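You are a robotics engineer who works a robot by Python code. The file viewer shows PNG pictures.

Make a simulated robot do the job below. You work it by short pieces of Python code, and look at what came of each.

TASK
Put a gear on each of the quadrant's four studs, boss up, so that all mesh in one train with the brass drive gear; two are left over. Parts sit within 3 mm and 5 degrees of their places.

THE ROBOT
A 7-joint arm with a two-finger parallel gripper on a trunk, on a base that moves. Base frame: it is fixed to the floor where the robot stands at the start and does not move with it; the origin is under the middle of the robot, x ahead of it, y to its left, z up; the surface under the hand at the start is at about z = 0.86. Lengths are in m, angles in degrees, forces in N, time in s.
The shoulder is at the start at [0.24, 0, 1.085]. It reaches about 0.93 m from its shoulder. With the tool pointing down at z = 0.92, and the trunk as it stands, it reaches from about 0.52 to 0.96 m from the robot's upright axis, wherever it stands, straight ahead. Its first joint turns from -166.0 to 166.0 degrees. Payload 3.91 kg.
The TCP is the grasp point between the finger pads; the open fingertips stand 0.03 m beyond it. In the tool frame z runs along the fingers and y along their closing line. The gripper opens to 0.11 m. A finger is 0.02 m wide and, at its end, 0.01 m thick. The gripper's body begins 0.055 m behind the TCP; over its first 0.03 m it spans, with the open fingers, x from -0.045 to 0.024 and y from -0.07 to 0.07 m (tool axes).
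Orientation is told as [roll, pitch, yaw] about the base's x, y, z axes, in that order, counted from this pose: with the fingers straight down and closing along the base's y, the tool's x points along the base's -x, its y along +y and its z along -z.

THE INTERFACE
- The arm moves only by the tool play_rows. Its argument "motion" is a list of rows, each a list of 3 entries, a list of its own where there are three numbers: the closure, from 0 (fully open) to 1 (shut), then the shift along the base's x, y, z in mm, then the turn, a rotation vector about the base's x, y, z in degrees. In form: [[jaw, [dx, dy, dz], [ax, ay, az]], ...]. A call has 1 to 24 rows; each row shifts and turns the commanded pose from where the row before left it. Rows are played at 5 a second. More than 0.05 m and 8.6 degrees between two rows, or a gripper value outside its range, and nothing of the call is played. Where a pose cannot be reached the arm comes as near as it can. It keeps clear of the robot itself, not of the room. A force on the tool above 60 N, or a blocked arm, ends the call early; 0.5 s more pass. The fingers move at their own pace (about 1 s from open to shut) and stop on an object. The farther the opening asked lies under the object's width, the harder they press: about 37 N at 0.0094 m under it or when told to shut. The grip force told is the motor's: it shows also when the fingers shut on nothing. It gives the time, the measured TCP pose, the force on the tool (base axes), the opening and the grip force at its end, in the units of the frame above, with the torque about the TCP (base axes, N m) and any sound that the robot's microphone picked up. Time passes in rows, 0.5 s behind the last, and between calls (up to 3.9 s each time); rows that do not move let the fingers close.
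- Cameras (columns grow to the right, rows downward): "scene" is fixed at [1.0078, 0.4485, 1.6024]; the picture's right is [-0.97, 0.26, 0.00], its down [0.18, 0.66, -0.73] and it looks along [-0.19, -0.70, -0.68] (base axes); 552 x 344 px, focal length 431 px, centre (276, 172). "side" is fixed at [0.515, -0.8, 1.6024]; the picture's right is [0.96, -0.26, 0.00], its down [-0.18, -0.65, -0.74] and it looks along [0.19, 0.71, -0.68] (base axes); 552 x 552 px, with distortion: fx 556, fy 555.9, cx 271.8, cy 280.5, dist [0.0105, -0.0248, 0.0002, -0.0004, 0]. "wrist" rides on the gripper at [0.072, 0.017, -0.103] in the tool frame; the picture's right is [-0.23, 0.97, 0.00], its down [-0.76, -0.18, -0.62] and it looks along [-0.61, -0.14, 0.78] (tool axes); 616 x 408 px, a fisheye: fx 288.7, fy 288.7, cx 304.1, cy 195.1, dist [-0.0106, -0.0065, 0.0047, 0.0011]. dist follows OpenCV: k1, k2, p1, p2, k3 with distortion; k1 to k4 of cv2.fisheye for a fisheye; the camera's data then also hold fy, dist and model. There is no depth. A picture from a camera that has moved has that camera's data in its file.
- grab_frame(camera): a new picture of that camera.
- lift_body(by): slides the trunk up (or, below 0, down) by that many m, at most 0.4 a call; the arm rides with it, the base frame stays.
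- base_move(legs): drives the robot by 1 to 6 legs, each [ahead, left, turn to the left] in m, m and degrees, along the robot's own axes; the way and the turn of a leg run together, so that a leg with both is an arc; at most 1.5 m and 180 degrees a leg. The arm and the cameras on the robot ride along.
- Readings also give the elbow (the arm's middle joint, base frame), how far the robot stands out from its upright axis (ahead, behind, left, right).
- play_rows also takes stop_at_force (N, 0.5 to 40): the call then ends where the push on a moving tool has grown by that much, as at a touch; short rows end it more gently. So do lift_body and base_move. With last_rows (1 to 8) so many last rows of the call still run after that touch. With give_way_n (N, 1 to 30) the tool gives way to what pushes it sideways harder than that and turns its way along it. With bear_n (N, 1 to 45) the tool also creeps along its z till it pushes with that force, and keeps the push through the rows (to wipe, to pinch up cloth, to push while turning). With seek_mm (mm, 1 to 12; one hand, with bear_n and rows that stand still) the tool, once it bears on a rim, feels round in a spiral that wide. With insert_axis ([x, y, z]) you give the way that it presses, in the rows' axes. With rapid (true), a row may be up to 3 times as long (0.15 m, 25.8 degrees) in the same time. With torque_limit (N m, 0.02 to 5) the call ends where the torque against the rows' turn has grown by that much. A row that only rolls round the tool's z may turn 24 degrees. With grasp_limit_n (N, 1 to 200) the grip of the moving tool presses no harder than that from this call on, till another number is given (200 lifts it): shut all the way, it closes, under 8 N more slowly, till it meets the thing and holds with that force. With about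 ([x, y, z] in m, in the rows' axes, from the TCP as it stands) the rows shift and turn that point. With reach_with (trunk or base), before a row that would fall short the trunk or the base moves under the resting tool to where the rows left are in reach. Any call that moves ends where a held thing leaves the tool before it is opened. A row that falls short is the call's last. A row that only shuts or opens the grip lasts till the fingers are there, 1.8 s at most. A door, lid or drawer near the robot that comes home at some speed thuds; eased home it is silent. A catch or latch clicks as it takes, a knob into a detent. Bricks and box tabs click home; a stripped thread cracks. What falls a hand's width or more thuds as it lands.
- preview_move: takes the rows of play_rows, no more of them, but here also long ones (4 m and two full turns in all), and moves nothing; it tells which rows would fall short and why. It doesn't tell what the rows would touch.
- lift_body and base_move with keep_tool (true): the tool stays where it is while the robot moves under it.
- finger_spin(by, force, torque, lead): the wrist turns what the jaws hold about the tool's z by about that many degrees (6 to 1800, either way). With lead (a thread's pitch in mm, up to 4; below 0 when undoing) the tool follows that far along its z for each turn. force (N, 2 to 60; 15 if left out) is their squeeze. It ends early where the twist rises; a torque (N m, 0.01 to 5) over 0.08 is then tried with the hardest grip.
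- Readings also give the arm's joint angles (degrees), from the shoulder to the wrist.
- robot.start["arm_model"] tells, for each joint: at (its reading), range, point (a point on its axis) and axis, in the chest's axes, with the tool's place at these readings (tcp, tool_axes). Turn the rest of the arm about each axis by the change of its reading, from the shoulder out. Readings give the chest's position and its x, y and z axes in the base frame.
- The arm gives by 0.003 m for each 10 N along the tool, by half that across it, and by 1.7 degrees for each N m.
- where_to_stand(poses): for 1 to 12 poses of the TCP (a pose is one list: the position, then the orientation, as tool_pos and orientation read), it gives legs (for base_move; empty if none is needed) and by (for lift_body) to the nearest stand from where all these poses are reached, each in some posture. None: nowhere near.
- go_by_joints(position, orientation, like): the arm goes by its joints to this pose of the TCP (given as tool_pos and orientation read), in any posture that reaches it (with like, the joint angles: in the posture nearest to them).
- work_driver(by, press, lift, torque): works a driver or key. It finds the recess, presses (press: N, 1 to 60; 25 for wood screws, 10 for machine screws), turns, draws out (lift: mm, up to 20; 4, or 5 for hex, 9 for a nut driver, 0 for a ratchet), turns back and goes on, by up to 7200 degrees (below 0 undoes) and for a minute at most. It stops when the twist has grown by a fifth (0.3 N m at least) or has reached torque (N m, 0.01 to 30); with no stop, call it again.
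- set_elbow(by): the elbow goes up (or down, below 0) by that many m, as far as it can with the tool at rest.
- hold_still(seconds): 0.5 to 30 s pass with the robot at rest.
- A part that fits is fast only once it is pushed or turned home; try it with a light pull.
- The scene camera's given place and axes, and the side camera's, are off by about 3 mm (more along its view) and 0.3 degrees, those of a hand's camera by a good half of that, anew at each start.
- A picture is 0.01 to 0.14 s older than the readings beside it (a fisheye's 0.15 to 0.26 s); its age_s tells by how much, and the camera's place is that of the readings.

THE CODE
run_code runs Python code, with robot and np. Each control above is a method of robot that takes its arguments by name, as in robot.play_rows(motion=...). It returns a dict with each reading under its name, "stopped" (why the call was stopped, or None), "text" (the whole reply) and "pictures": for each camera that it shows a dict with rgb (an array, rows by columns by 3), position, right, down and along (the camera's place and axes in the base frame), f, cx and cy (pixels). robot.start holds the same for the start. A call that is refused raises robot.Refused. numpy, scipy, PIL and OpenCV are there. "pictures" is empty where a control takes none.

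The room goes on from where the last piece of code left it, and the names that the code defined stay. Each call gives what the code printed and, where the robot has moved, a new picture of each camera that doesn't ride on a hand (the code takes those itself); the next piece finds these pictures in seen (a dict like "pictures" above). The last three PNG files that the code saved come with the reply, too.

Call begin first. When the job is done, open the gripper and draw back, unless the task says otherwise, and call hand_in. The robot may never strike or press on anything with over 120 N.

Request:
begin()

```text
The code runs in /workdir/runs/start0.
time: 0.0
tool_pos: [0.4972, -0.2473, 1.1874]
orientation: [0.0, 0.0, -0.1]
ft_force: [0.3, -0.5, -0.6]
ft_torque: [0.01, 0.02, 0.02]
grip_width: 0.1101
finger_force: 0.2
joint angles: [-18.8, 112.9, 55.3, 109.9, 54.2, 111.1, 74.8]
elbow: [0.5568, 0.0769, 1.2472]
trunk travel left (down, up): [-0.6, 0.082]
robot x, y, heading: [-0.0008, 0.0011, 0.3]
stands out: [0.628, 0.34, 0.34, 0.34]
chest position: [0.1399, -0.0005, 1.0856]
chest axes: [[1.0, 0.0, 0.0], [0.0, 1.0, 0.0], [0.0, 0.0, 1.0]]
at 0 s; pictures: scene, side
```

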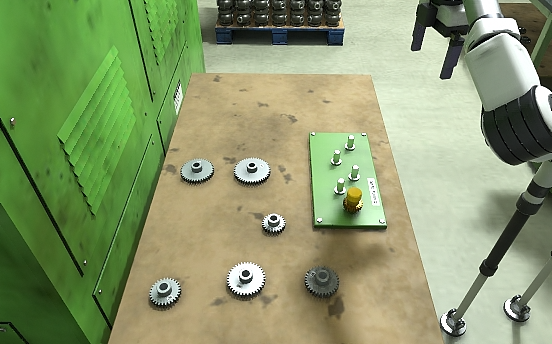

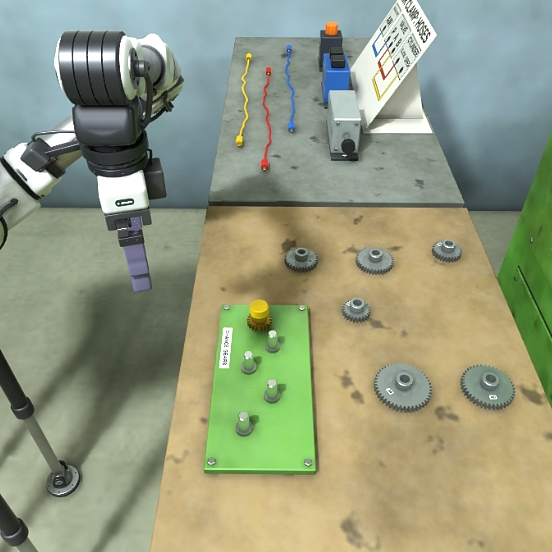

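```python
import cv2, numpy as np
from PIL import Image
print(robot.start.keys())
for k,v in robot.start['pictures'].items():
    print(k,{a:(b if a!='rgb' else b.shape) for a,b in v.items()})
print(robot.start['arm_model'])
def save(img,name,s=1,box=None):
    if box: img=img[box[1]:box[3],box[0]:box[2]]
    if s!=1: img=cv2.resize(img,None,fx=s,fy=s,interpolation=cv2.INTER_CUBIC)
    Image.fromarray(img).save(name)
P0=robot.start['pictures']
save(P0['scene']['rgb'],'a.png',4,(130,110,410,330))
save(P0['side']['rgb'],'b.png',4,(190,220,530,490))
r=robot.grab_frame(camera='wrist')
print({a:(b if a!='rgb' else b.shape) for a,b in r['pictures']['wrist'].items()})
save(r['pictures']['wrist']['rgb'],'c.png',2)
```

```text
dict_keys(['stopped', 'text', 'time', 'tool_pos', 'orientation', 'ft_force', 'ft_torque', 'grip_width', 'finger_force', 'joint angles', 'elbow', 'trunk travel left (down, up)', 'robot x, y, heading', 'stands out', 'chest position', 'chest axes', 'pictures', 'arm_model'])
scene {'position': array([1.0078, 0.4485, 1.6024]), 'right': array([-0.9662,  0.2577,  0.    ]), 'down': array([ 0.1764,  0.6612, -0.7292]), 'along': array([-0.1879, -0.7046, -0.6843]), 'f': 431.3, 'cx': 276.0, 'cy': 172.0, 'age_s': 0.028, 'rgb': (344, 552, 3)}
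wrist {'position': array([ 0.4243, -0.2303,  1.2909]), 'right': array([2.272e-01, 9.738e-01, 2.000e-04]), 'down': array([ 0.761 , -0.1777,  0.624 ]), 'along': array([ 0.6076, -0.1417, -0.7815]), 'f': 288.7, 'cx': 304.1, 'cy': 195.1, 'fy': 288.7, 'dist': array([-0.0106, -0.0065,  0.0047,  0.0011]), 'model': 'fisheye', 'age_s': 0.199, 'rgb': (408, 616, 3)}
side {'position': array([ 0.515 , -0.8   ,  1.6024]), 'right': array([ 0.9648, -0.2628,  0.    ]), 'down': array([-0.1778, -0.6528, -0.7364]), 'along': array([ 0.1935,  0.7105, -0.6766]), 'f': 556.0, 'cx': 271.8, 'cy': 280.5, 'fy': 555.9, 'dist': array([ 0.0105, -0.0248,  0.0002, -0.0004,  0.    ]), 'model': 'radial', 'age_s': 0.042, 'rgb': (552, 552, 3)}
{'at': [-18.82, 112.94, 55.29, 109.91, 54.24, 111.1, 74.79], 'range': [[-164.0, 164.0], [-66.0, 124.0], [-147.0, 147.0], [2.0, 147.0], [-164.0, 164.0], [-115.0, 115.0], [-172.0, 172.0]], 'point': [[0.1, 0.0, 0.1], [0.1, 0.0, 0.0], [0.1941, 0.0321, 0.0421], [0.4158, 0.077, 0.1588], [0.4171, -0.0271, 0.2195], [0.3571, -0.2474, 0.3077], [0.3571, -0.2474, 0.2377]], 'axis': [[0.0, 0.0, -1.0], [0.3226, -0.9465, 0.0], [0.8717, 0.2971, 0.3897], [0.4869, -0.4356, -0.7571], [-0.245, -0.9001, 0.3603], [0.9649, -0.2627, -0.0002], [-0.0003, -0.0004, -1.0]], 'slides': [False, False, False, False, False, False, False], 'tcp': [0.3571, -0.2475, 0.1027], 'tool_axes': [[-1.0, 0.0005, 0.0003], [0.0005, 1.0, -0.0004], [-0.0003, -0.0004, -1.0]]}
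{'position': array([ 0.4243, -0.2303,  1.2909]), 'right': array([2.272e-01, 9.738e-01, 2.000e-04]), 'down': array([ 0.761 , -0.1777,  0.624 ]), 'along': array([ 0.6076, -0.1417, -0.7815]), 'f': 288.7, 'cx': 304.1, 'cy': 195.1, 'fy': 288.7, 'dist': array([-0.0106, -0.0065,  0.0047,  0.0011]), 'model': 'fisheye', 'age_s': 0.199, 'rgb': (408, 616, 3)}
at 0 s; pictures: a.png, b.png, c.png
```

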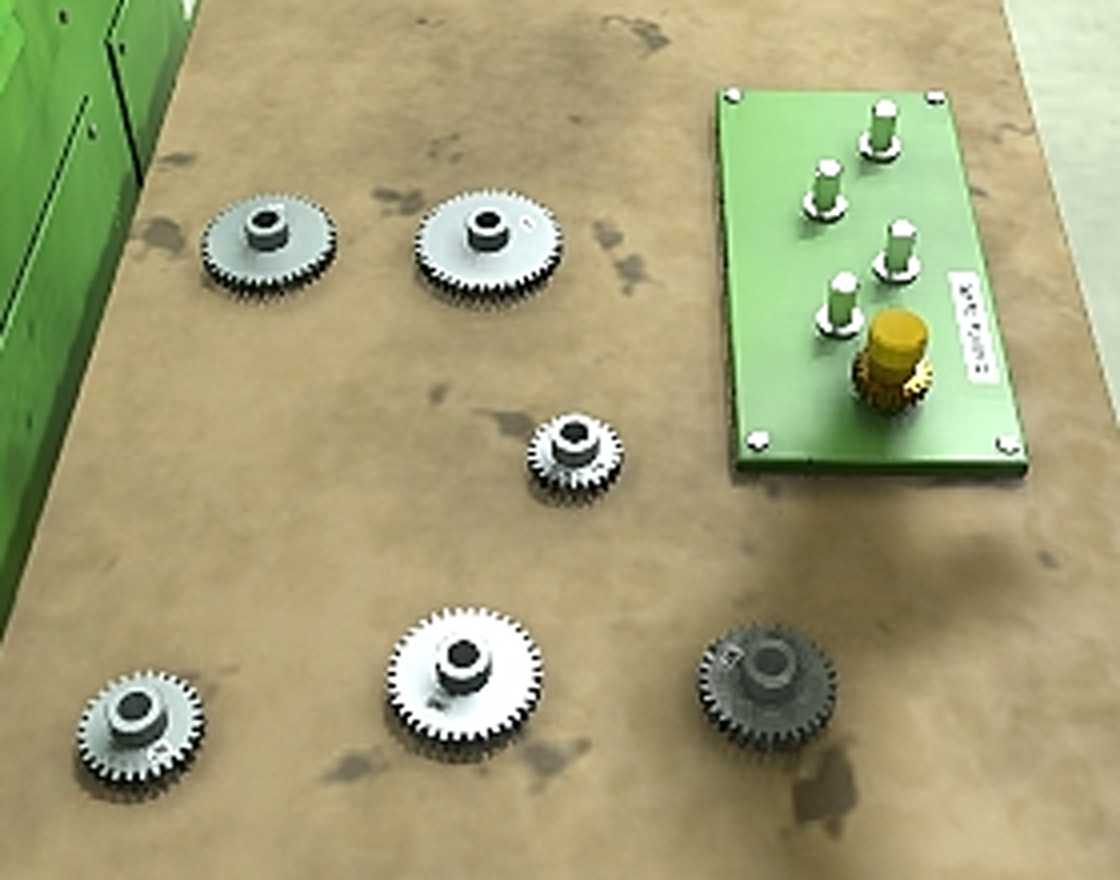

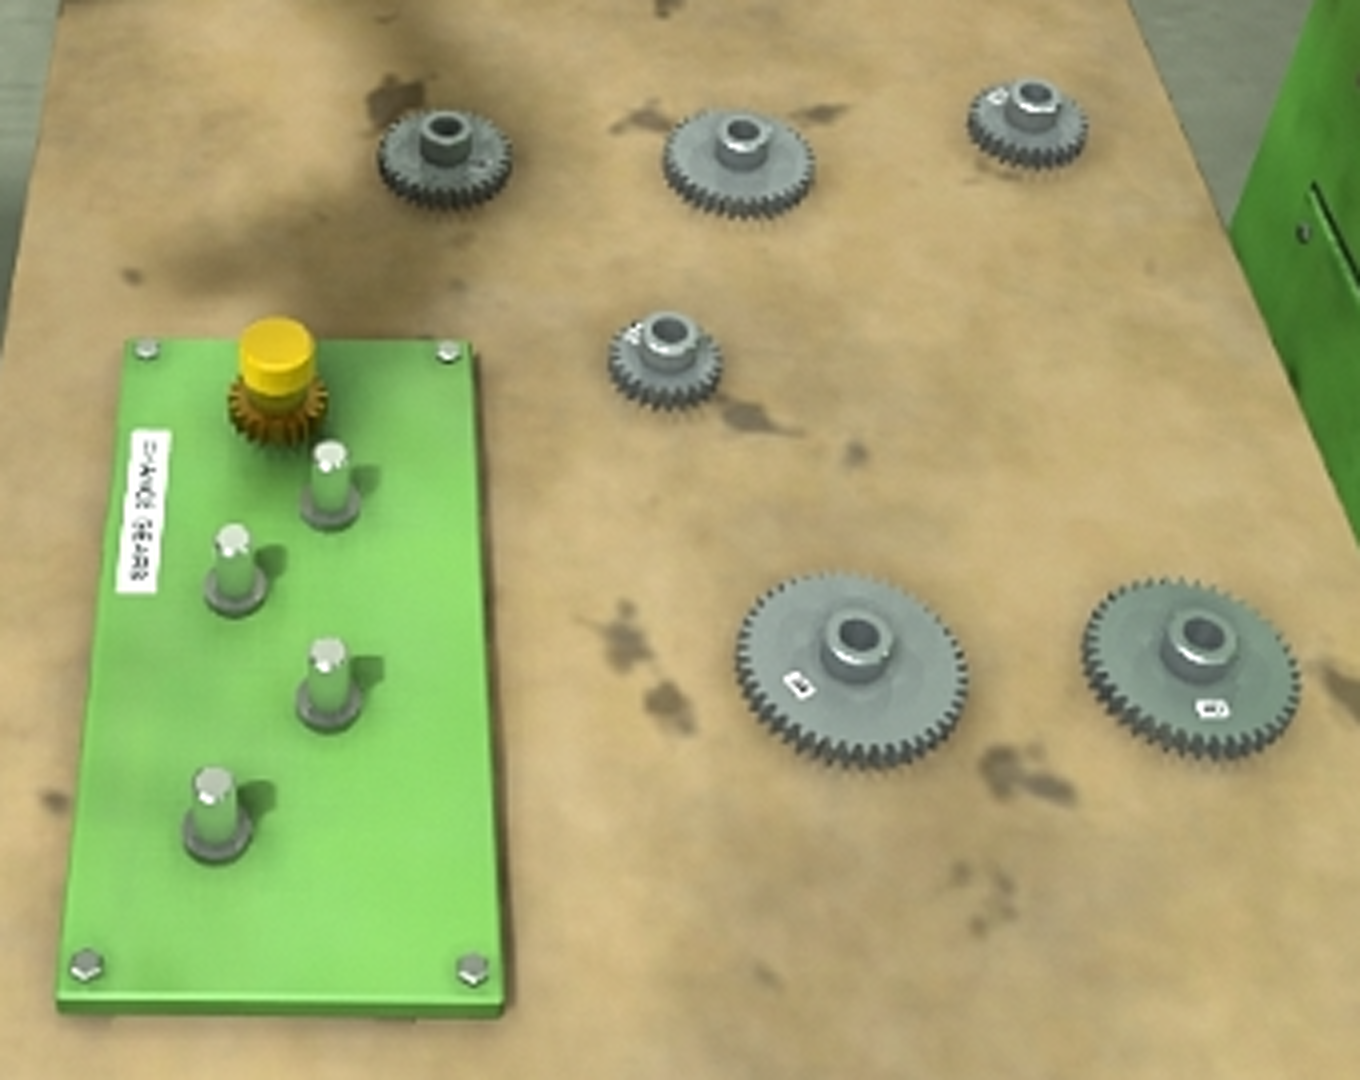

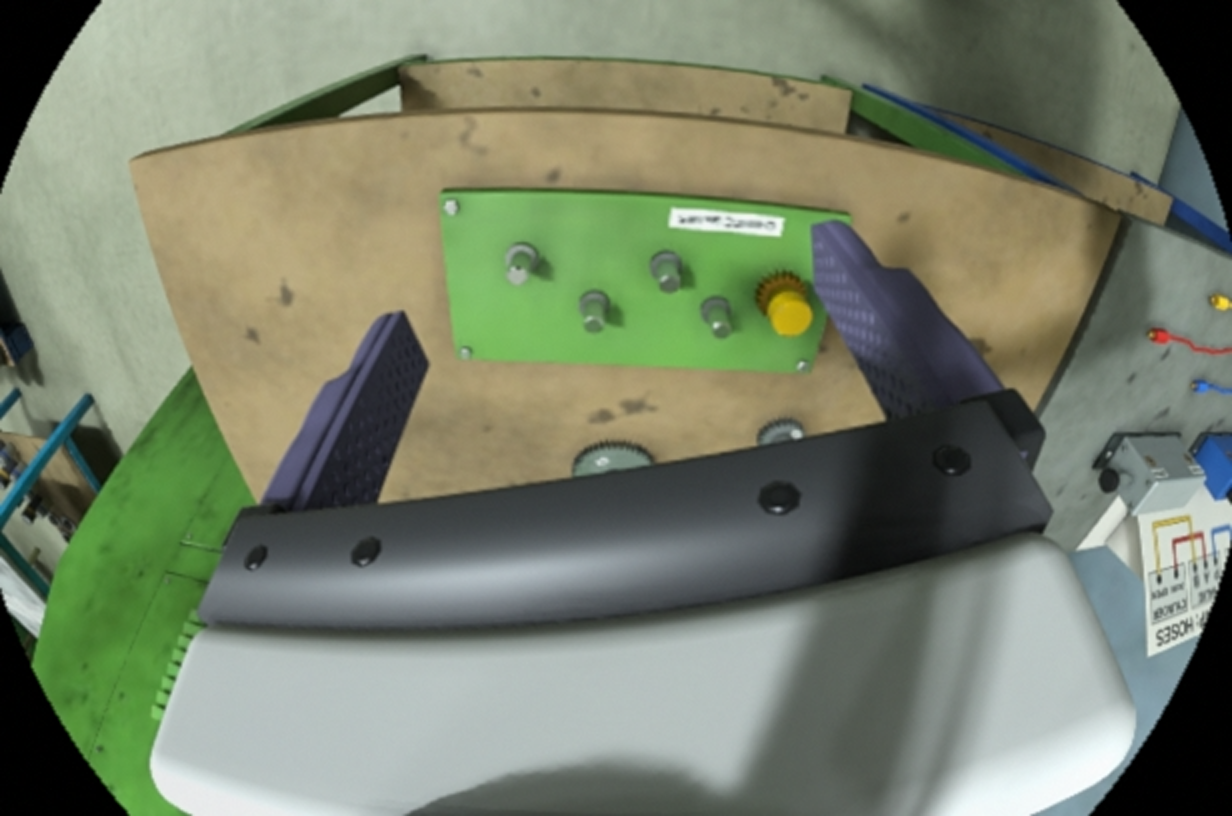

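```python
from scipy.spatial.transform import Rotation as Rot
from scipy.optimize import least_squares
def camR(c): 
    M=np.array([c['right'],c['down'],c['along']],float)
    U,S,Vt=np.linalg.svd(M); return U@Vt
def KK(c): return np.array([[c['f'],0,c['cx']],[0,c.get('fy',c['f']),c['cy']],[0,0,1.]])
def ray(c,uv):
    uv=np.array(uv,float).reshape(-1,1,2)
    m=c.get('model')
    if m=='fisheye': n=cv2.fisheye.undistortPoints(uv,KK(c),np.array(c['dist'],float))
    elif m=='radial': n=cv2.undistortPoints(uv,KK(c),np.array(c['dist'],float))
    else: n=cv2.undistortPoints(uv,KK(c),None)
    n=n.reshape(-1,2); d=np.c_[n,np.ones(len(n))]@camR(c)
    return d/np.linalg.norm(d,axis=1,keepdims=True)
def proj(c,P):
    P=np.array(P,float).reshape(-1,3); q=(P-c['position'])@camR(c).T
    m=c.get('model')
    if m=='fisheye':
        r=np.hypot(q[:,0],q[:,1]); th=np.arctan2(r,q[:,2]); k=c['dist']
        td=th*(1+k[0]*th**2+k[1]*th**4+k[2]*th**6+k[3]*th**8); s=td/np.maximum(r,1e-12)
        return np.c_[c['f']*s*q[:,0]+c['cx'],c['fy']*s*q[:,1]+c['cy']]
    uv,_=cv2.projectPoints(q,np.zeros(3),np.zeros(3),KK(c),np.array(c['dist'],float) if m=='radial' else None)
    return uv.reshape(-1,2)
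def onz(c,uv,z):
    d=ray(c,uv); t=(z-c['position'][2])/d[:,2]; return c['position']+d*t[:,None]
def tri(obs):
    A=np.zeros((3,3));b=np.zeros(3)
    for c,uv in obs:
        d=ray(c,uv)[0]; M=np.eye(3)-np.outer(d,d); A+=M; b+=M@c['position']
    p=np.linalg.solve(A,b); return p,[np.round(proj(c,p)[0]-uv,1) for c,uv in obs]
sc,sd,wr=P0['scene'],P0['side'],r['pictures']['wrist']
A=lambda x,y:(130+(x+.5)/4-.5,110+(y+.5)/4-.5); B=lambda x,y:(190+(x+.5)/4-.5,220+(y+.5)/4-.5); C=lambda x,y:((x+.5)/2-.5,(y+.5)/2-.5)
pts={'drive':((897,331),(277,342),(790,318)),'s1':((843,282),(330,452),(721,327)),'s2':((902,229),(232,535),(670,283)),'s3':((828,168),(327,651),(594,322)),'s4':((885,108),(213,780),(518,273)),
'gA':((265,218),(1201,634),None),'gB':((486,219),(858,634),None),'gC':((574,431),(668,329),None),'gD':((134,704),(1035,93),None),'gE':((463,653),(743,130),None),'gF':((770,657),(446,126),None),
'b1':((732,96),(472,968),(465,353)),'b2':((936,97),(86,964),(451,207)),'b3':((758,440),(448,351),(803,366)),'b4':((1008,443),(147,348),None)}
for k,(a,b,c) in pts.items():
    o=[(sc,A(*a)),(sd,B(*b))]
    p,e=tri(o); print(k,p.round(4),e, (proj(wr,p)[0]-C(*c)).round(1) if c else '')
```

```text
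drive [ 0.6723 -0.1428  0.924 ] [array([ 0.6, -0. ]), array([0.8, 0.1])] [1.5 0. ]
s1 [ 0.6808 -0.1986  0.9109] [array([0.6, 0. ]), array([0.8, 0.1])] [0.2 1.8]
s2 [ 0.6308 -0.2317  0.9112] [array([ 0.5, -0. ]), array([0.8, 0.1])] [-0.   0.4]
s3 [ 0.6529 -0.2963  0.9102] [array([0.5, 0. ]), array([0.8, 0.1])] [-0.7  0.9]
s4 [ 0.5972 -0.3417  0.9111] [array([ 0.4, -0. ]), array([0.6, 0.1])] [-1.4  1. ]
gA [ 0.9946 -0.3636  0.889 ] [array([0.4, 0.1]), array([ 0.6, -0.1])] 
gB [ 0.8631 -0.3279  0.8888] [array([0.4, 0.1]), array([ 0.7, -0. ])] 
gC [ 0.854  -0.1475  0.8893] [array([0.6, 0.1]), array([0.7, 0. ])] 
gD [ 1.0977 -0.037   0.89  ] [array([0.4, 0.1]), array([ 0.4, -0.1])] 
gE [ 0.9421 -0.025   0.8896] [array([0.3, 0.1]), array([ 0.3, -0. ])] 
gF [0.7993 0.0159 0.8904] [array([0.5, 0. ]), array([0.5, 0.1])] 
b1 [ 0.6724 -0.4195  0.877 ] [array([0.3, 0. ]), array([0.6, 0.1])] [-0.2 -1.3]
b2 [ 0.5399 -0.3822  0.8778] [array([ 0.2, -0. ]), array([0.4, 0.1])] [-0.6 -1.3]
b3 [ 0.7562 -0.1246  0.8786] [array([0.3, 0. ]), array([0.4, 0. ])] [-0.  -0.4]
b4 [ 0.6243 -0.0871  0.8788] [array([ 0.6, -0. ]), array([0.6, 0.1])]
at 0 s; pictures: none, as the robot has not moved
```

```python
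G={k:tri([(sc,A(*pts[k][0])),(sd,B(*pts[k][1]))])[0] for k in pts}
def rect(c,ctr,z,half,res):
    n=int(2*half/res); g=(np.arange(n)-n/2+.5)*res
    # picture: up=+x, left=+y
    X,Y=np.meshgrid(ctr[0]-g,ctr[1]-g,indexing='ij')
    uv=proj(c,np.c_[X.ravel(),Y.ravel(),np.full(X.size,z)]).astype(np.float32)
    return cv2.remap(c['rgb'],uv[:,0].reshape(n,n),uv[:,1].reshape(n,n),cv2.INTER_CUBIC)
rows=[]
for c in (sc,sd):
    t=[]
    for k in ['gA','gB','gC','gD','gE','gF']:
        im=rect(c,G[k],0.873,0.055,0.0004).copy()
        n=im.shape[0]
        for rr in (26,30,34,38,42,46): cv2.ellipse(im,(n//2,n//2),(int(rr/.4),)*2,0,-5,5,(255,0,0),1);cv2.ellipse(im,(n//2,n//2),(int(rr/.4),)*2,0,175,185,(255,0,0),1)
        t.append(im)
    rows.append(np.hstack(t))
save(np.vstack(rows),'a.png')
print(onz(sd,[(208,207),(152,550),(467,208),(550,420)],0.86), onz(sc,[(191,74),(371,75),(441,343),(110,343)],0.86))
save(rect(sd,(0.8,-0.15),0.86,0.6,0.0015),'b.png')
```

```text
[[ 0.65130627  0.259843    0.86      ]
 [ 0.44308898 -0.47588581  0.86      ]
 [ 1.22502694  0.09941578  0.86      ]
 [ 1.05942242 -0.44194897  0.86      ]] [[ 0.95403207 -0.84788436  0.86      ]
 [ 0.37942239 -0.68799413  0.86      ]
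 [ 0.63590523  0.18626419  0.86      ]
 [ 1.20144815  0.03541424  0.86      ]]
at 0 s; pictures: a.png, b.png
```

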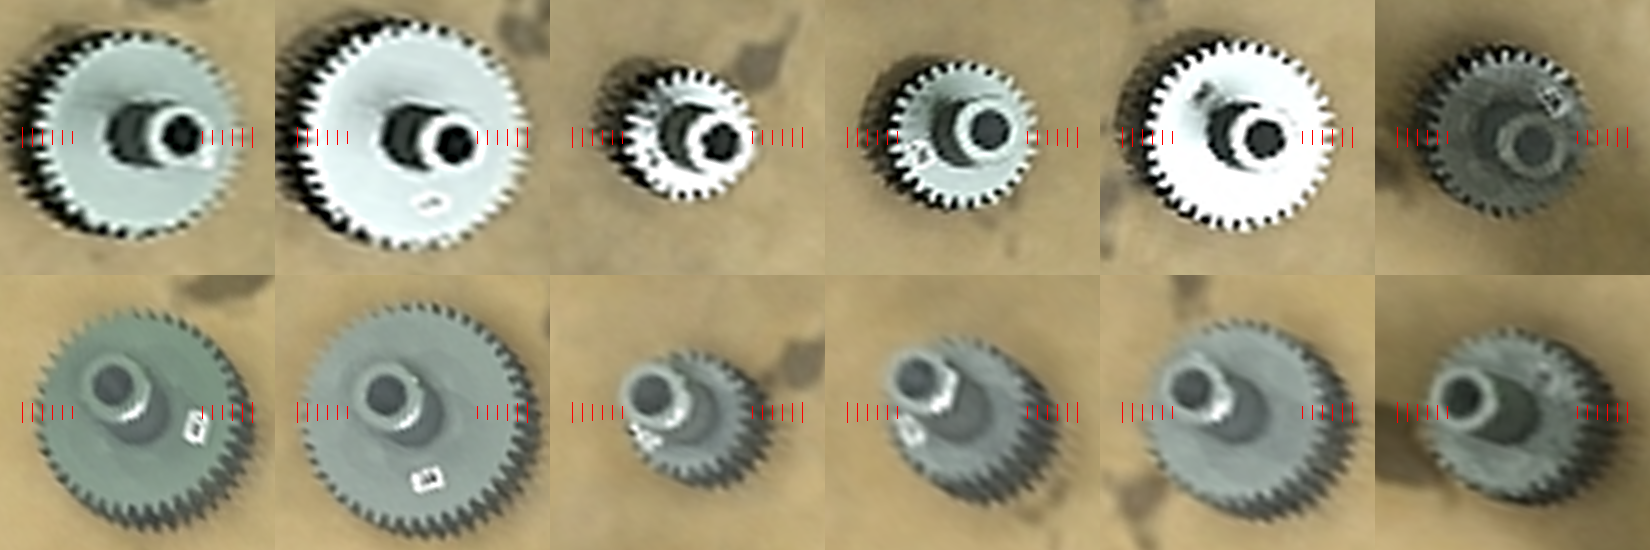

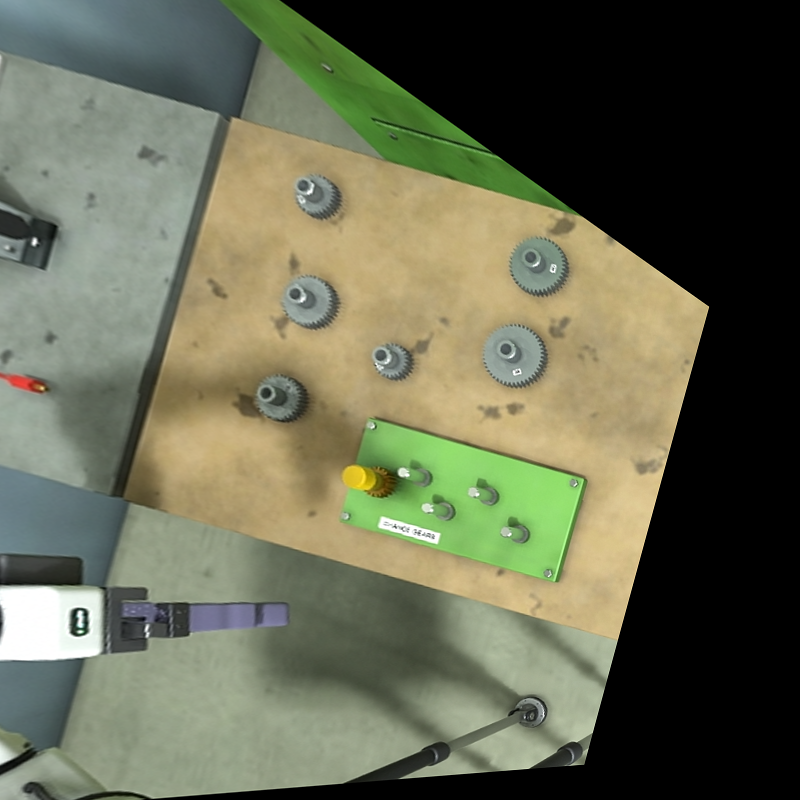

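```python
last=robot.hold_still(seconds=0.5)
JAW=0.0
def Rof(o): return Rot.from_euler('xyz',o,degrees=True)
def mkrows(p,o,jaw=None,step=0.04,astep=7,frm=None):
    frm=frm or last
    jaw=JAW if jaw is None else jaw
    d=np.array(p,float)-np.array(frm['tool_pos']); rv=(Rof(o)*Rof(frm['orientation']).inv()).as_rotvec(degrees=True)
    n=int(max(1,np.ceil(np.linalg.norm(d)/step),np.ceil(np.linalg.norm(rv)/astep)))
    return [[float(jaw),(d/n*1000).tolist(),(rv/n).tolist()] for _ in range(n)]
def st(r=None):
    r=r or last
    print('t',r['time'],'pos',np.round(r['tool_pos'],4),'o',np.round(r['orientation'],1),'F',np.round(r['ft_force'],1),'T',np.round(r['ft_torque'],2),'w',r['grip_width'],r['finger_force'],'stop',r['stopped'])
def play(rows,**kw):
    global last
    for i in range(0,len(rows),24):
        last=robot.play_rows(motion=rows[i:i+24],**kw)
        if last['stopped']: break
    return last
def goto(p,o,jaw=None,step=0.04,astep=7,**kw):
    global JAW
    if jaw is not None: JAW=jaw
    play(mkrows(p,o,None,step,astep),**kw); st(); return last
shots=[]
def snap():
    r=robot.grab_frame(camera='wrist'); c=dict(r['pictures']['wrist']); c['tcp']=np.array(r.get('tool_pos',last['tool_pos'])); c['ori']=np.array(r.get('orientation',last['orientation'])); shots.append(c); return c
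print(robot.preview_move(motion=mkrows([0.66,-0.25,1.0],[0,0,0]))['text'])
print(last['text'])
```

```text
every row is in reach
time: 0.5
tool_pos: [0.4972, -0.2473, 1.1874]
orientation: [0.0, 0.0, -0.1]
ft_force: [-0.4, -0.8, -0.4]
mean force: [0.02, -0.2, 0.11]
ft_torque: [0.02, 0.02, 0.01]
grip_width: 0.1101
finger_force: 0.1
joint angles: [-18.8, 112.9, 55.3, 109.9, 54.2, 111.1, 74.8]
elbow: [0.5568, 0.0769, 1.2472]
trunk travel left (down, up): [-0.6, 0.082]
robot x, y, heading: [-0.0008, 0.0011, 0.3]
stands out: [0.628, 0.34, 0.34, 0.34]
chest position: [0.1399, -0.0005, 1.0856]
chest axes: [[1.0, 0.0, 0.0], [0.0, 1.0, 0.0], [0.0, 0.0, 1.0]]
at 1 s; pictures: scene, side
```

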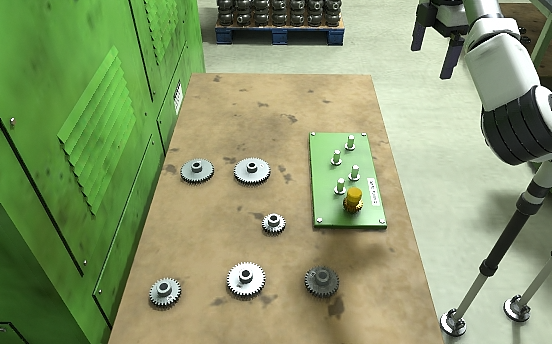

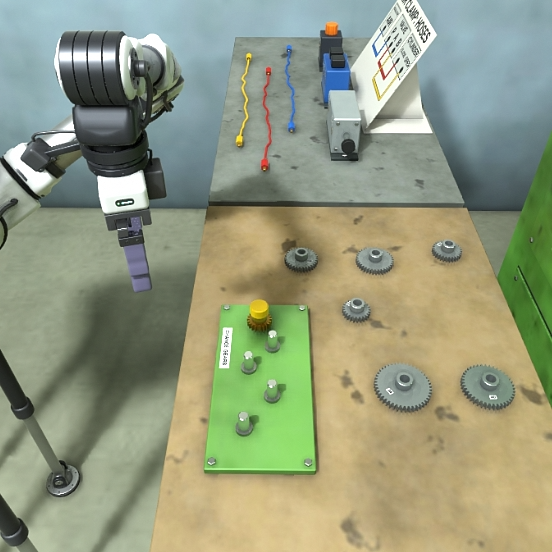

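```python
goto([0.66,-0.25,1.08],[0,0,0])
goto([0.68,-0.25,1.0],[0,0,0])
robot.hold_still(seconds=0.5)
c=snap(); save(c['rgb'],'a.png',2); print(last['text'])
print({a:b for a,b in c.items() if a!='rgb'})
```

```text
t 2.1 pos [ 0.6576 -0.2512  1.0797] o [ 0.   0.1 -0.1] F [-1.  -0.4 -0.5] T [ 0.02 -0.01 -0.03] w 0.1101 0.0 stop None
t 3.3 pos [ 0.6824 -0.2518  1.0005] o [ 0.   0.  -0.2] F [-1.  -0.1 -0.1] T [ 0.04 -0.01 -0.02] w 0.1101 0.1 stop None
time: 3.3
tool_pos: [0.6824, -0.2518, 1.0005]
orientation: [0.0, 0.0, -0.2]
ft_force: [-1.0, -0.1, -0.1]
ft_torque: [0.04, -0.01, -0.02]
grip_width: 0.1101
finger_force: 0.1
joint angles: [-20.9, 101.1, 81.7, 98.7, 77.7, 96.4, 100.8]
elbow: [0.5813, 0.0969, 1.1598]
joints allow a turn about the tool's z of: [70.0, -280.0]
trunk travel left (down, up): [-0.6, 0.082]
robot x, y, heading: [-0.0008, 0.0011, 0.3]
stands out: [0.727, 0.34, 0.34, 0.34]
chest position: [0.1397, 0.0, 1.0851]
chest axes: [[1.0, 0.0, 0.0003], [0.0, 1.0, 0.0], [-0.0003, 0.0, 1.0]]
{'position': array([ 0.6092, -0.2345,  1.104 ]), 'right': array([ 2.253e-01,  9.743e-01, -5.000e-04]), 'down': array([ 0.7613, -0.1757,  0.6242]), 'along': array([ 0.608 , -0.141 , -0.7813]), 'f': 288.7, 'cx': 304.1, 'cy': 195.1, 'fy': 288.7, 'dist': array([-0.0106, -0.0065,  0.0047,  0.0011]), 'model': 'fisheye', 'age_s': 0.2, 'tcp': array([ 0.6824, -0.2518,  1.0005]), 'ori': array([ 0. ,  0. , -0.2])}
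at 4 s; pictures: scene, side, a.png
```

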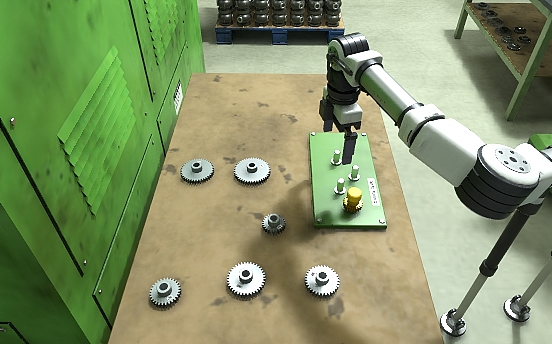

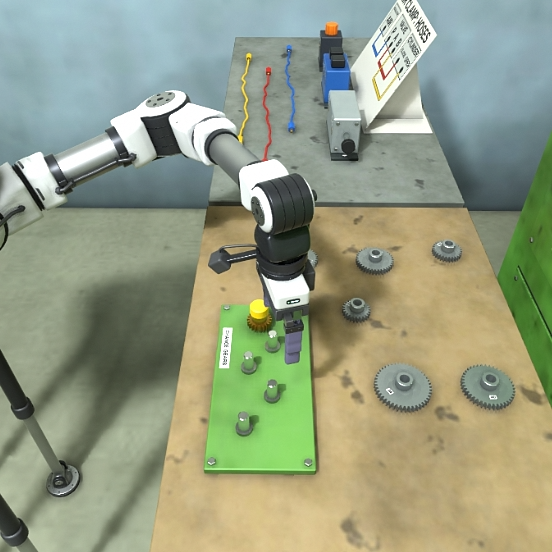

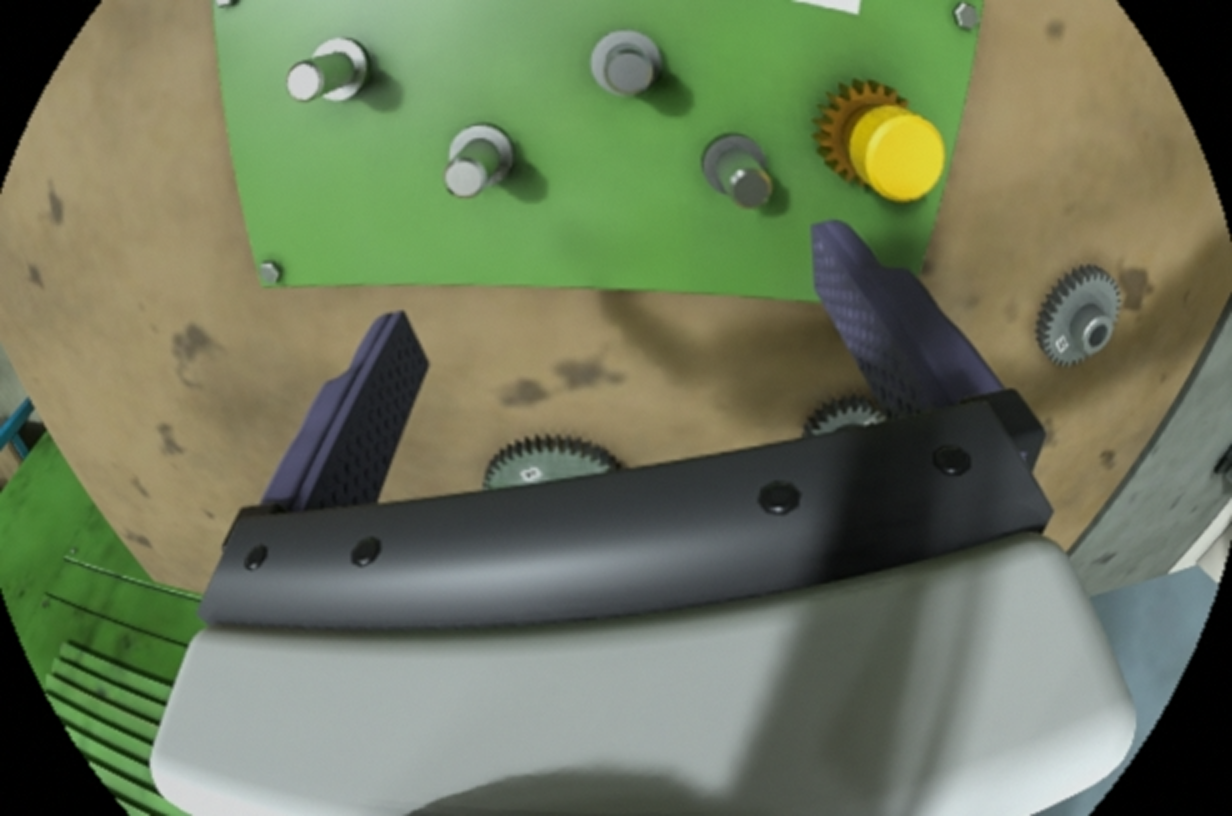

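```python
def settle(p,o,tol=0.0004,n=4,verbose=True):
    global last
    for i in range(n):
        e=np.array(p)-np.array(last['tool_pos']); rv=(Rof(o)*Rof(last['orientation']).inv()).as_rotvec(degrees=True)
        if np.abs(e).max()<tol and np.abs(rv).max()<0.25: break
        last=robot.play_rows(motion=[[float(JAW),(e*1000).tolist(),rv.tolist()],[float(JAW),[0,0,0],[0,0,0]]])
        if verbose: st()
        if last['stopped']: break
def look(p,o):
    global last
    play(mkrows(p,o)); last=robot.hold_still(seconds=0.6); st(); return snap()
cal=[shots[-1]]
for p,o in [([0.645,-0.25,0.99],[0,0,-15]),([0.645,-0.26,1.0],[0,0,-55]),([0.65,-0.24,1.0],[0,0,40]),([0.64,-0.24,1.0],[0,0,100]),([0.63,-0.25,1.0],[0,0,160])]:
    print(robot.preview_move(motion=mkrows(p,o)[:24])['text'])
    cal.append(look(p,o)); print(last['joint angles'])
save(np.vstack([np.hstack([c['rgb'] for c in cal[:3]]),np.hstack([c['rgb'] for c in cal[3:]])]),'a.png')
```

```text
every row is in reach
t 5.4 pos [ 0.6446 -0.2468  0.9903] o [  0.   -0.2 -14.6] F [ 0.7  0.2 -0.1] T [ 0.   -0.02 -0.01] w 0.1101 0.1 stop None
[-23.0, 99.7, 80.7, 106.7, 78.2, 95.9, 109.5]
every row is in reach
t 7.5 pos [ 0.6458 -0.2607  0.9986] o [  0.2   0.2 -55. ] F [ 1.2 -0.5 -0.6] T [-0.01  0.02  0.  ] w 0.1101 0.1 stop None
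[-20.2, 98.2, 78.6, 104.4, 79.2, 99.2, 149.1]
every row is in reach
t 11.3 pos [ 0.6489 -0.2392  1.0001] o [-0.4  0.  40. ] F [ 0.  -0.2 -0.1] T [ 0.    0.01 -0.02] w 0.1101 0.1 stop None
[-24.7, 104.9, 83.1, 106.2, 73.8, 92.0, 57.4]
every row is in reach
t 14.1 pos [ 0.6414 -0.2386  1.0017] o [ 1.000e-01 -2.000e-01  1.001e+02] F [-0.4  0.   0.3] T [ 0.01  0.03 -0.01] w 0.1101 0.1 stop None
[-25.2, 108.6, 85.4, 107.4, 70.7, 88.7, -2.8]
every row is in reach
t 17.0 pos [ 0.6294 -0.2521  0.9992] o [  0.2   0.  159.9] F [-0.9  0.3  0.4] T [-0.01  0.   -0.01] w 0.1101 0.0 stop None
[-23.7, 108.9, 85.4, 108.3, 70.5, 88.2, -64.9]
at 17 s; pictures: scene, side, a.png
```

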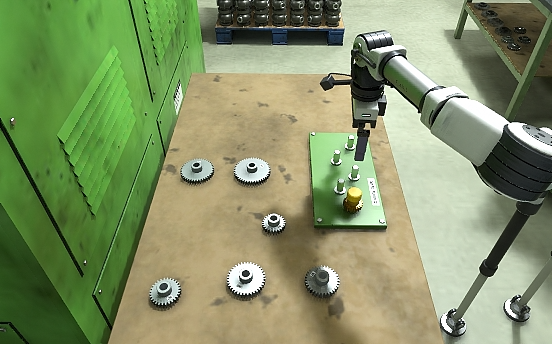

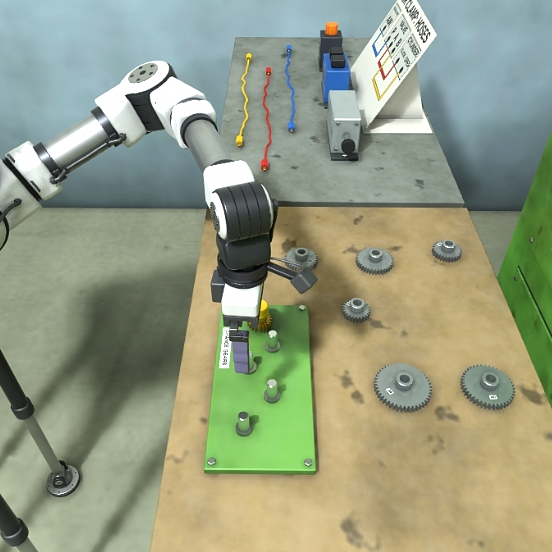

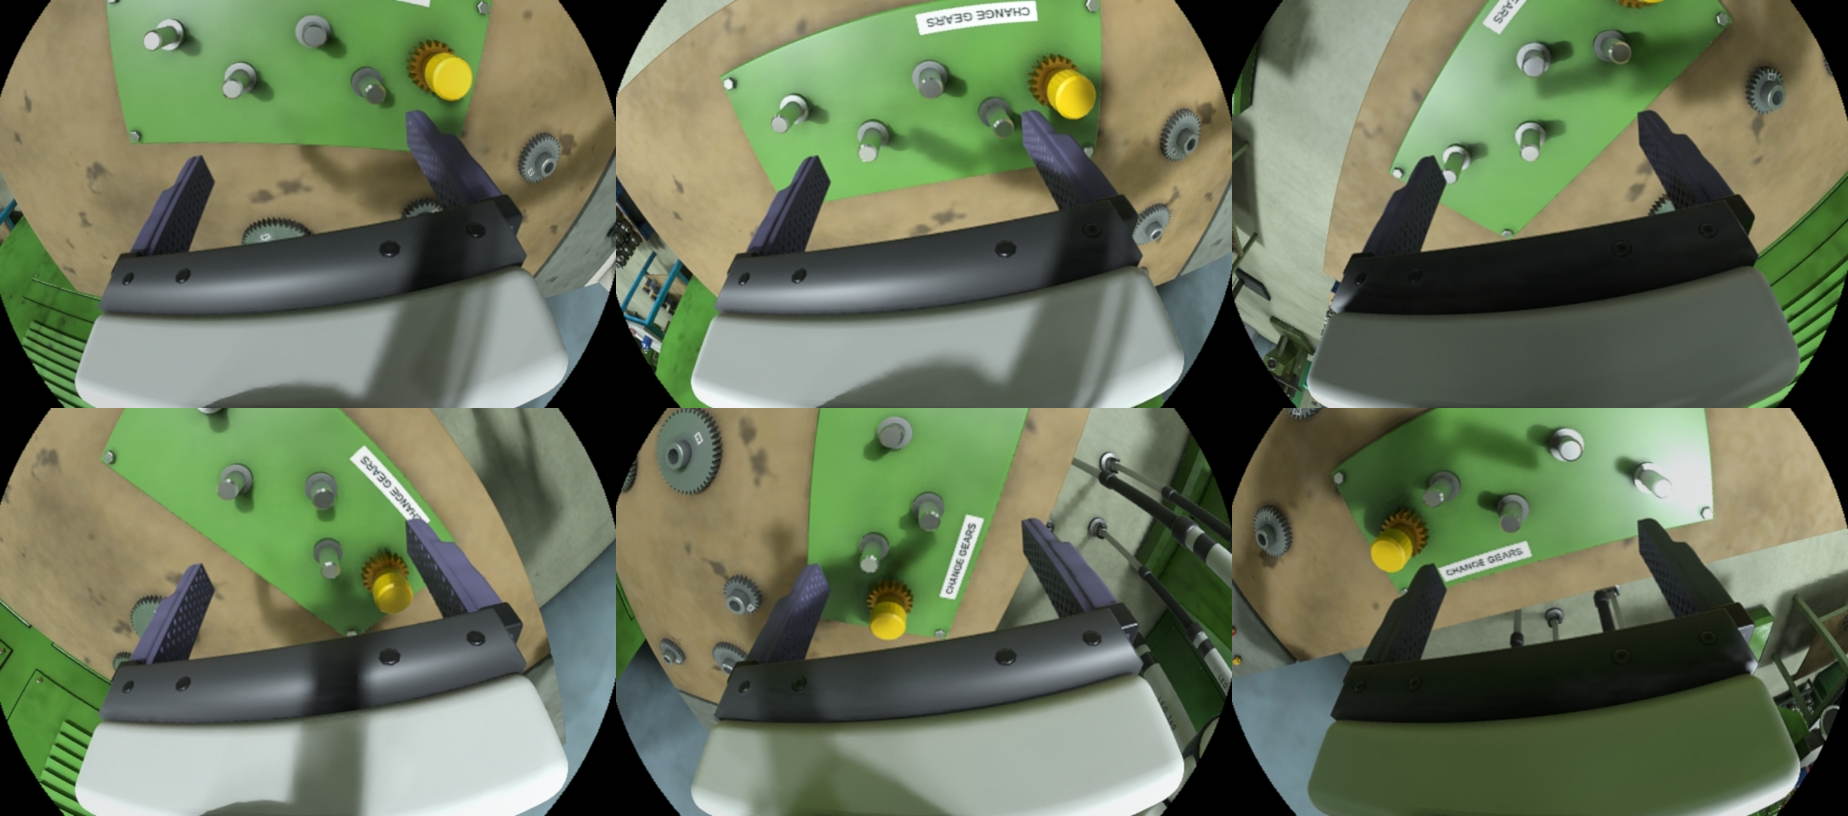

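```python
names=['drive','s1','s2','s3','s4']
def grid(cs,ctrs,half=0.02,res=0.000125,circ=None):
    rows=[]
    for c in cs:
        t=[]
        for i,p in enumerate(ctrs):
            im=rect(c,p,p[2],half,res).copy(); n=im.shape[0]
            cv2.drawMarker(im,(n//2,n//2),(255,0,0),cv2.MARKER_CROSS,10,1)
            if circ:
                for rr in np.atleast_1d(circ[i]):
                  for a in range(0,360,30): cv2.ellipse(im,(int((n/2-.5)*16),)*2,(int(rr/res*16),)*2,0,a,a+10,(255,0,0),1,cv2.LINE_AA,4)
            t.append(im)
        rows.append(np.hstack(t))
    return np.vstack(rows)
save(grid(cal[:3],[G[k] for k in names],circ=[.014,.007,.007,.007,.007]),'a.png')
save(grid(cal[3:],[G[k] for k in names],circ=[.014,.007,.007,.007,.007]),'b.png')
```

```text
at 17 s; pictures: a.png, b.png
```

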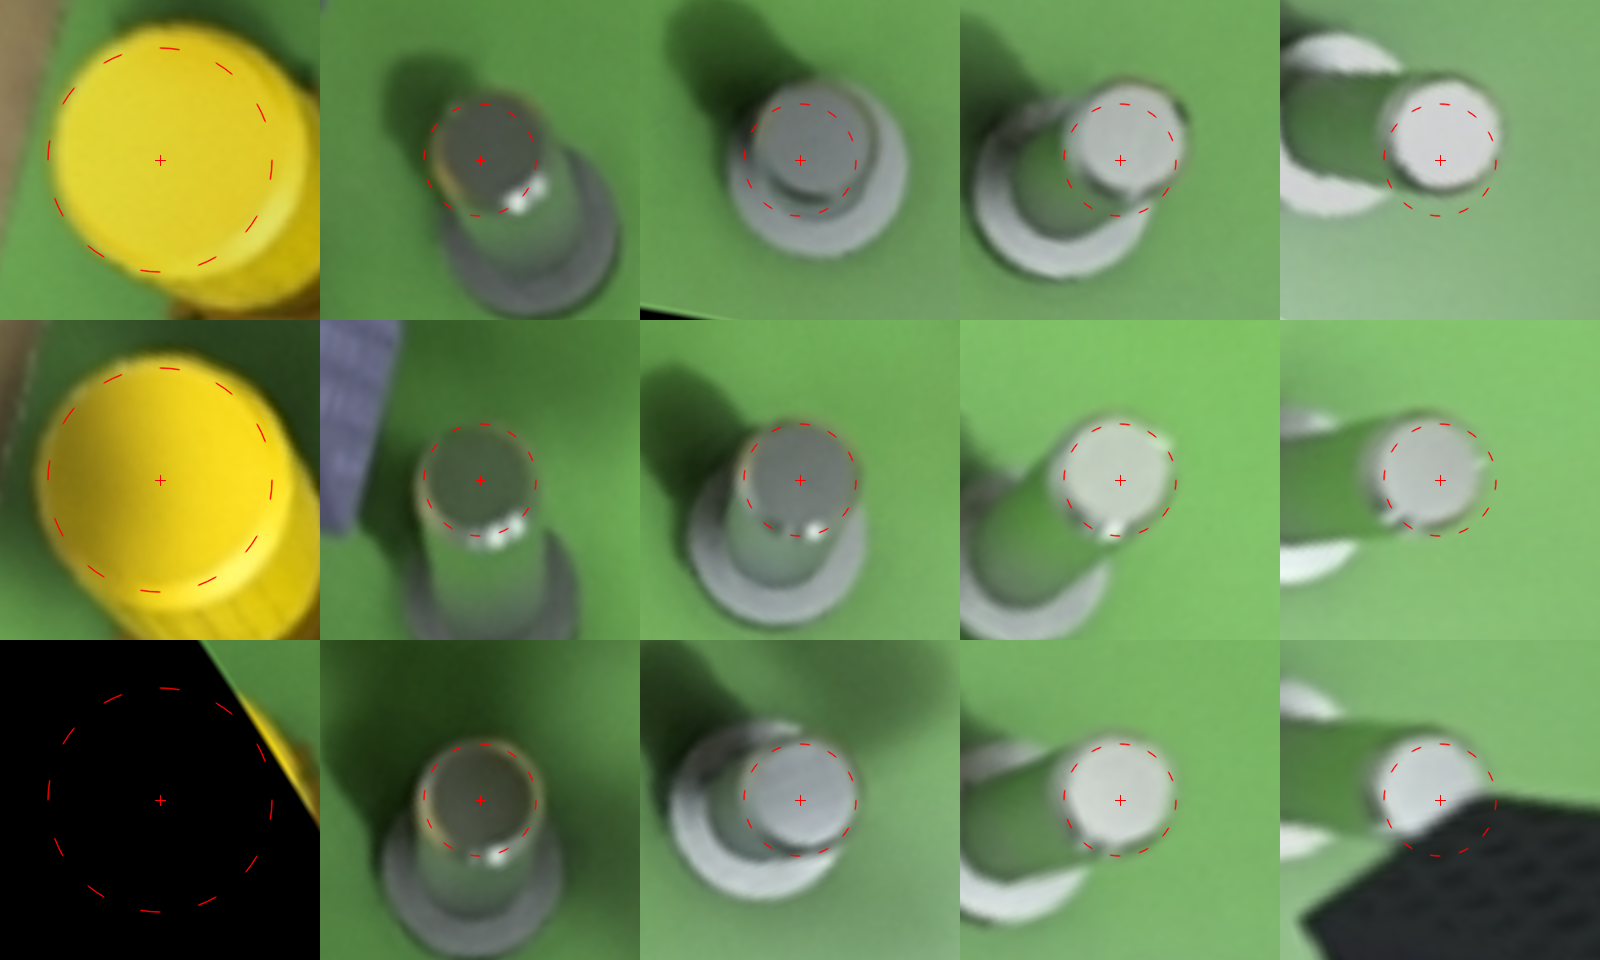

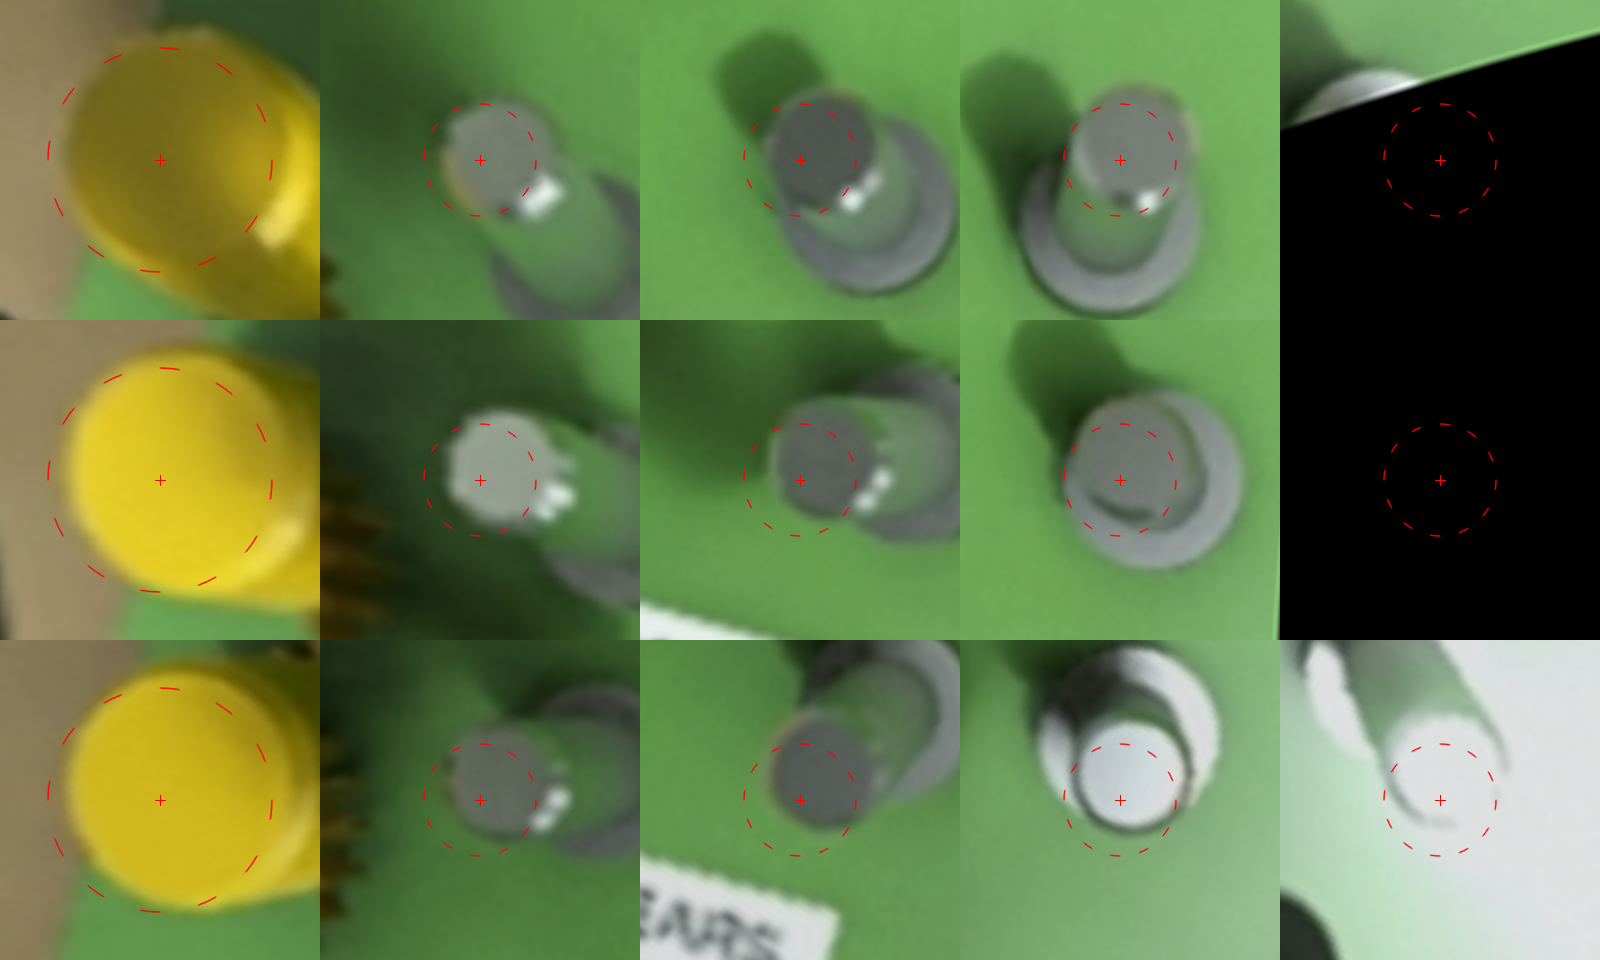

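```python
from scipy.ndimage import map_coordinates
from scipy.optimize import minimize
def samp(c,P):
    uv=proj(c,P)
    if 'flt' not in c: c['flt']=c['rgb'].astype(np.float32)
    return np.stack([map_coordinates(c['flt'][...,i],[uv[:,1],uv[:,0]],order=1,mode='nearest') for i in range(3)],1)
def circfit(c,p,r0,ang=None,dr=0.0005,span=0.0012,fixr=False):
    a=np.radians(np.arange(0,360,5.) if ang is None else np.array(ang,float)); U=np.c_[np.cos(a),np.sin(a),0*a]
    def cost(x):
        q=np.array([p[0]+x[0]*1e-3,p[1]+x[1]*1e-3,p[2]]); rr=r0+(0 if fixr else x[2]*1e-3)
        d=samp(c,q+U*(rr+dr))-samp(c,q+U*(rr-dr))
        return -np.mean(np.linalg.norm(d,axis=1)**0.7)
    s=minimize(cost,[0,0,0],method='Nelder-Mead',options=dict(initial_simplex=np.vstack([np.zeros(3),np.eye(3)*0.3]),xatol=0.01,fatol=1e-3))
    return np.array([p[0]+s.x[0]*1e-3,p[1]+s.x[1]*1e-3,p[2]]), r0+(0 if fixr else s.x[2]*1e-3)
man={0:[(176,150),(490,148),(815,137),(1132,137),(1443,134)],1:[(163,477),(479,475),(803,474),(1117,470),(1429,470)],2:[None,(481,797),(803,795),(1120,790),None],
3:[(178,153),(499,155),(822,148),(1135,143),None],4:[(187,470),(501,465),(825,463),(1130,455),None],5:[(182,790),(503,780),(822,775),(1132,775),(1443,765)]}
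obs=[]
for v,l in man.items():
    for k,uv in zip(names,l):
        if uv is None: continue
        du=uv[0]%320-159.5; dv=uv[1]%320-159.5
        p=G[k]+np.array([-dv,-du,0])*0.000125
        q,rr=circfit(cal[v],p,0.0064 if k!='drive' else 0.0155,dr=0.0004,fixr=True)
        print(v,k,((q-p)*1000).round(2)[:2])
        if np.linalg.norm(q-p)>0.0005: q=p
        obs.append((v,k,proj(cal[v],(p+q)/2)[0]))
# bolts
bn=['b1','b2','b3','b4']
save(grid(cal,[G[k] for k in bn],half=0.012,res=0.0001),'a.png')
```

```text
0 drive [-0.31 -0.66]
0 s1 [ 0.49 -0.28]
0 s2 [-0.06  1.02]
0 s3 [-0.05  0.09]
0 s4 [-0.07 -0.31]
1 drive [-0.62 -0.43]
1 s1 [-0.44  0.08]
1 s2 [-0.09  0.14]
1 s3 [-0.11  0.18]
1 s4 [-0.06  0.1 ]
2 s1 [-0.25  0.02]
2 s2 [ 0.22 -0.2 ]
2 s3 [-0.06  0.1 ]
3 drive [-0.29 -1.67]
3 s1 [0.03 0.62]
3 s2 [ 0.41 -0.15]
3 s3 [ 0.1  -0.24]
4 drive [-0.35 -1.12]
4 s1 [ 0.03 -0.04]
4 s2 [0.01 0.71]
4 s3 [0.36 0.44]
5 drive [ 0.56 -1.73]
5 s1 [-0.07  0.27]
5 s2 [-0.43  0.05]
5 s3 [0.18 0.04]
5 s4 [-0.01 -0.28]
at 17 s; pictures: a.png
```

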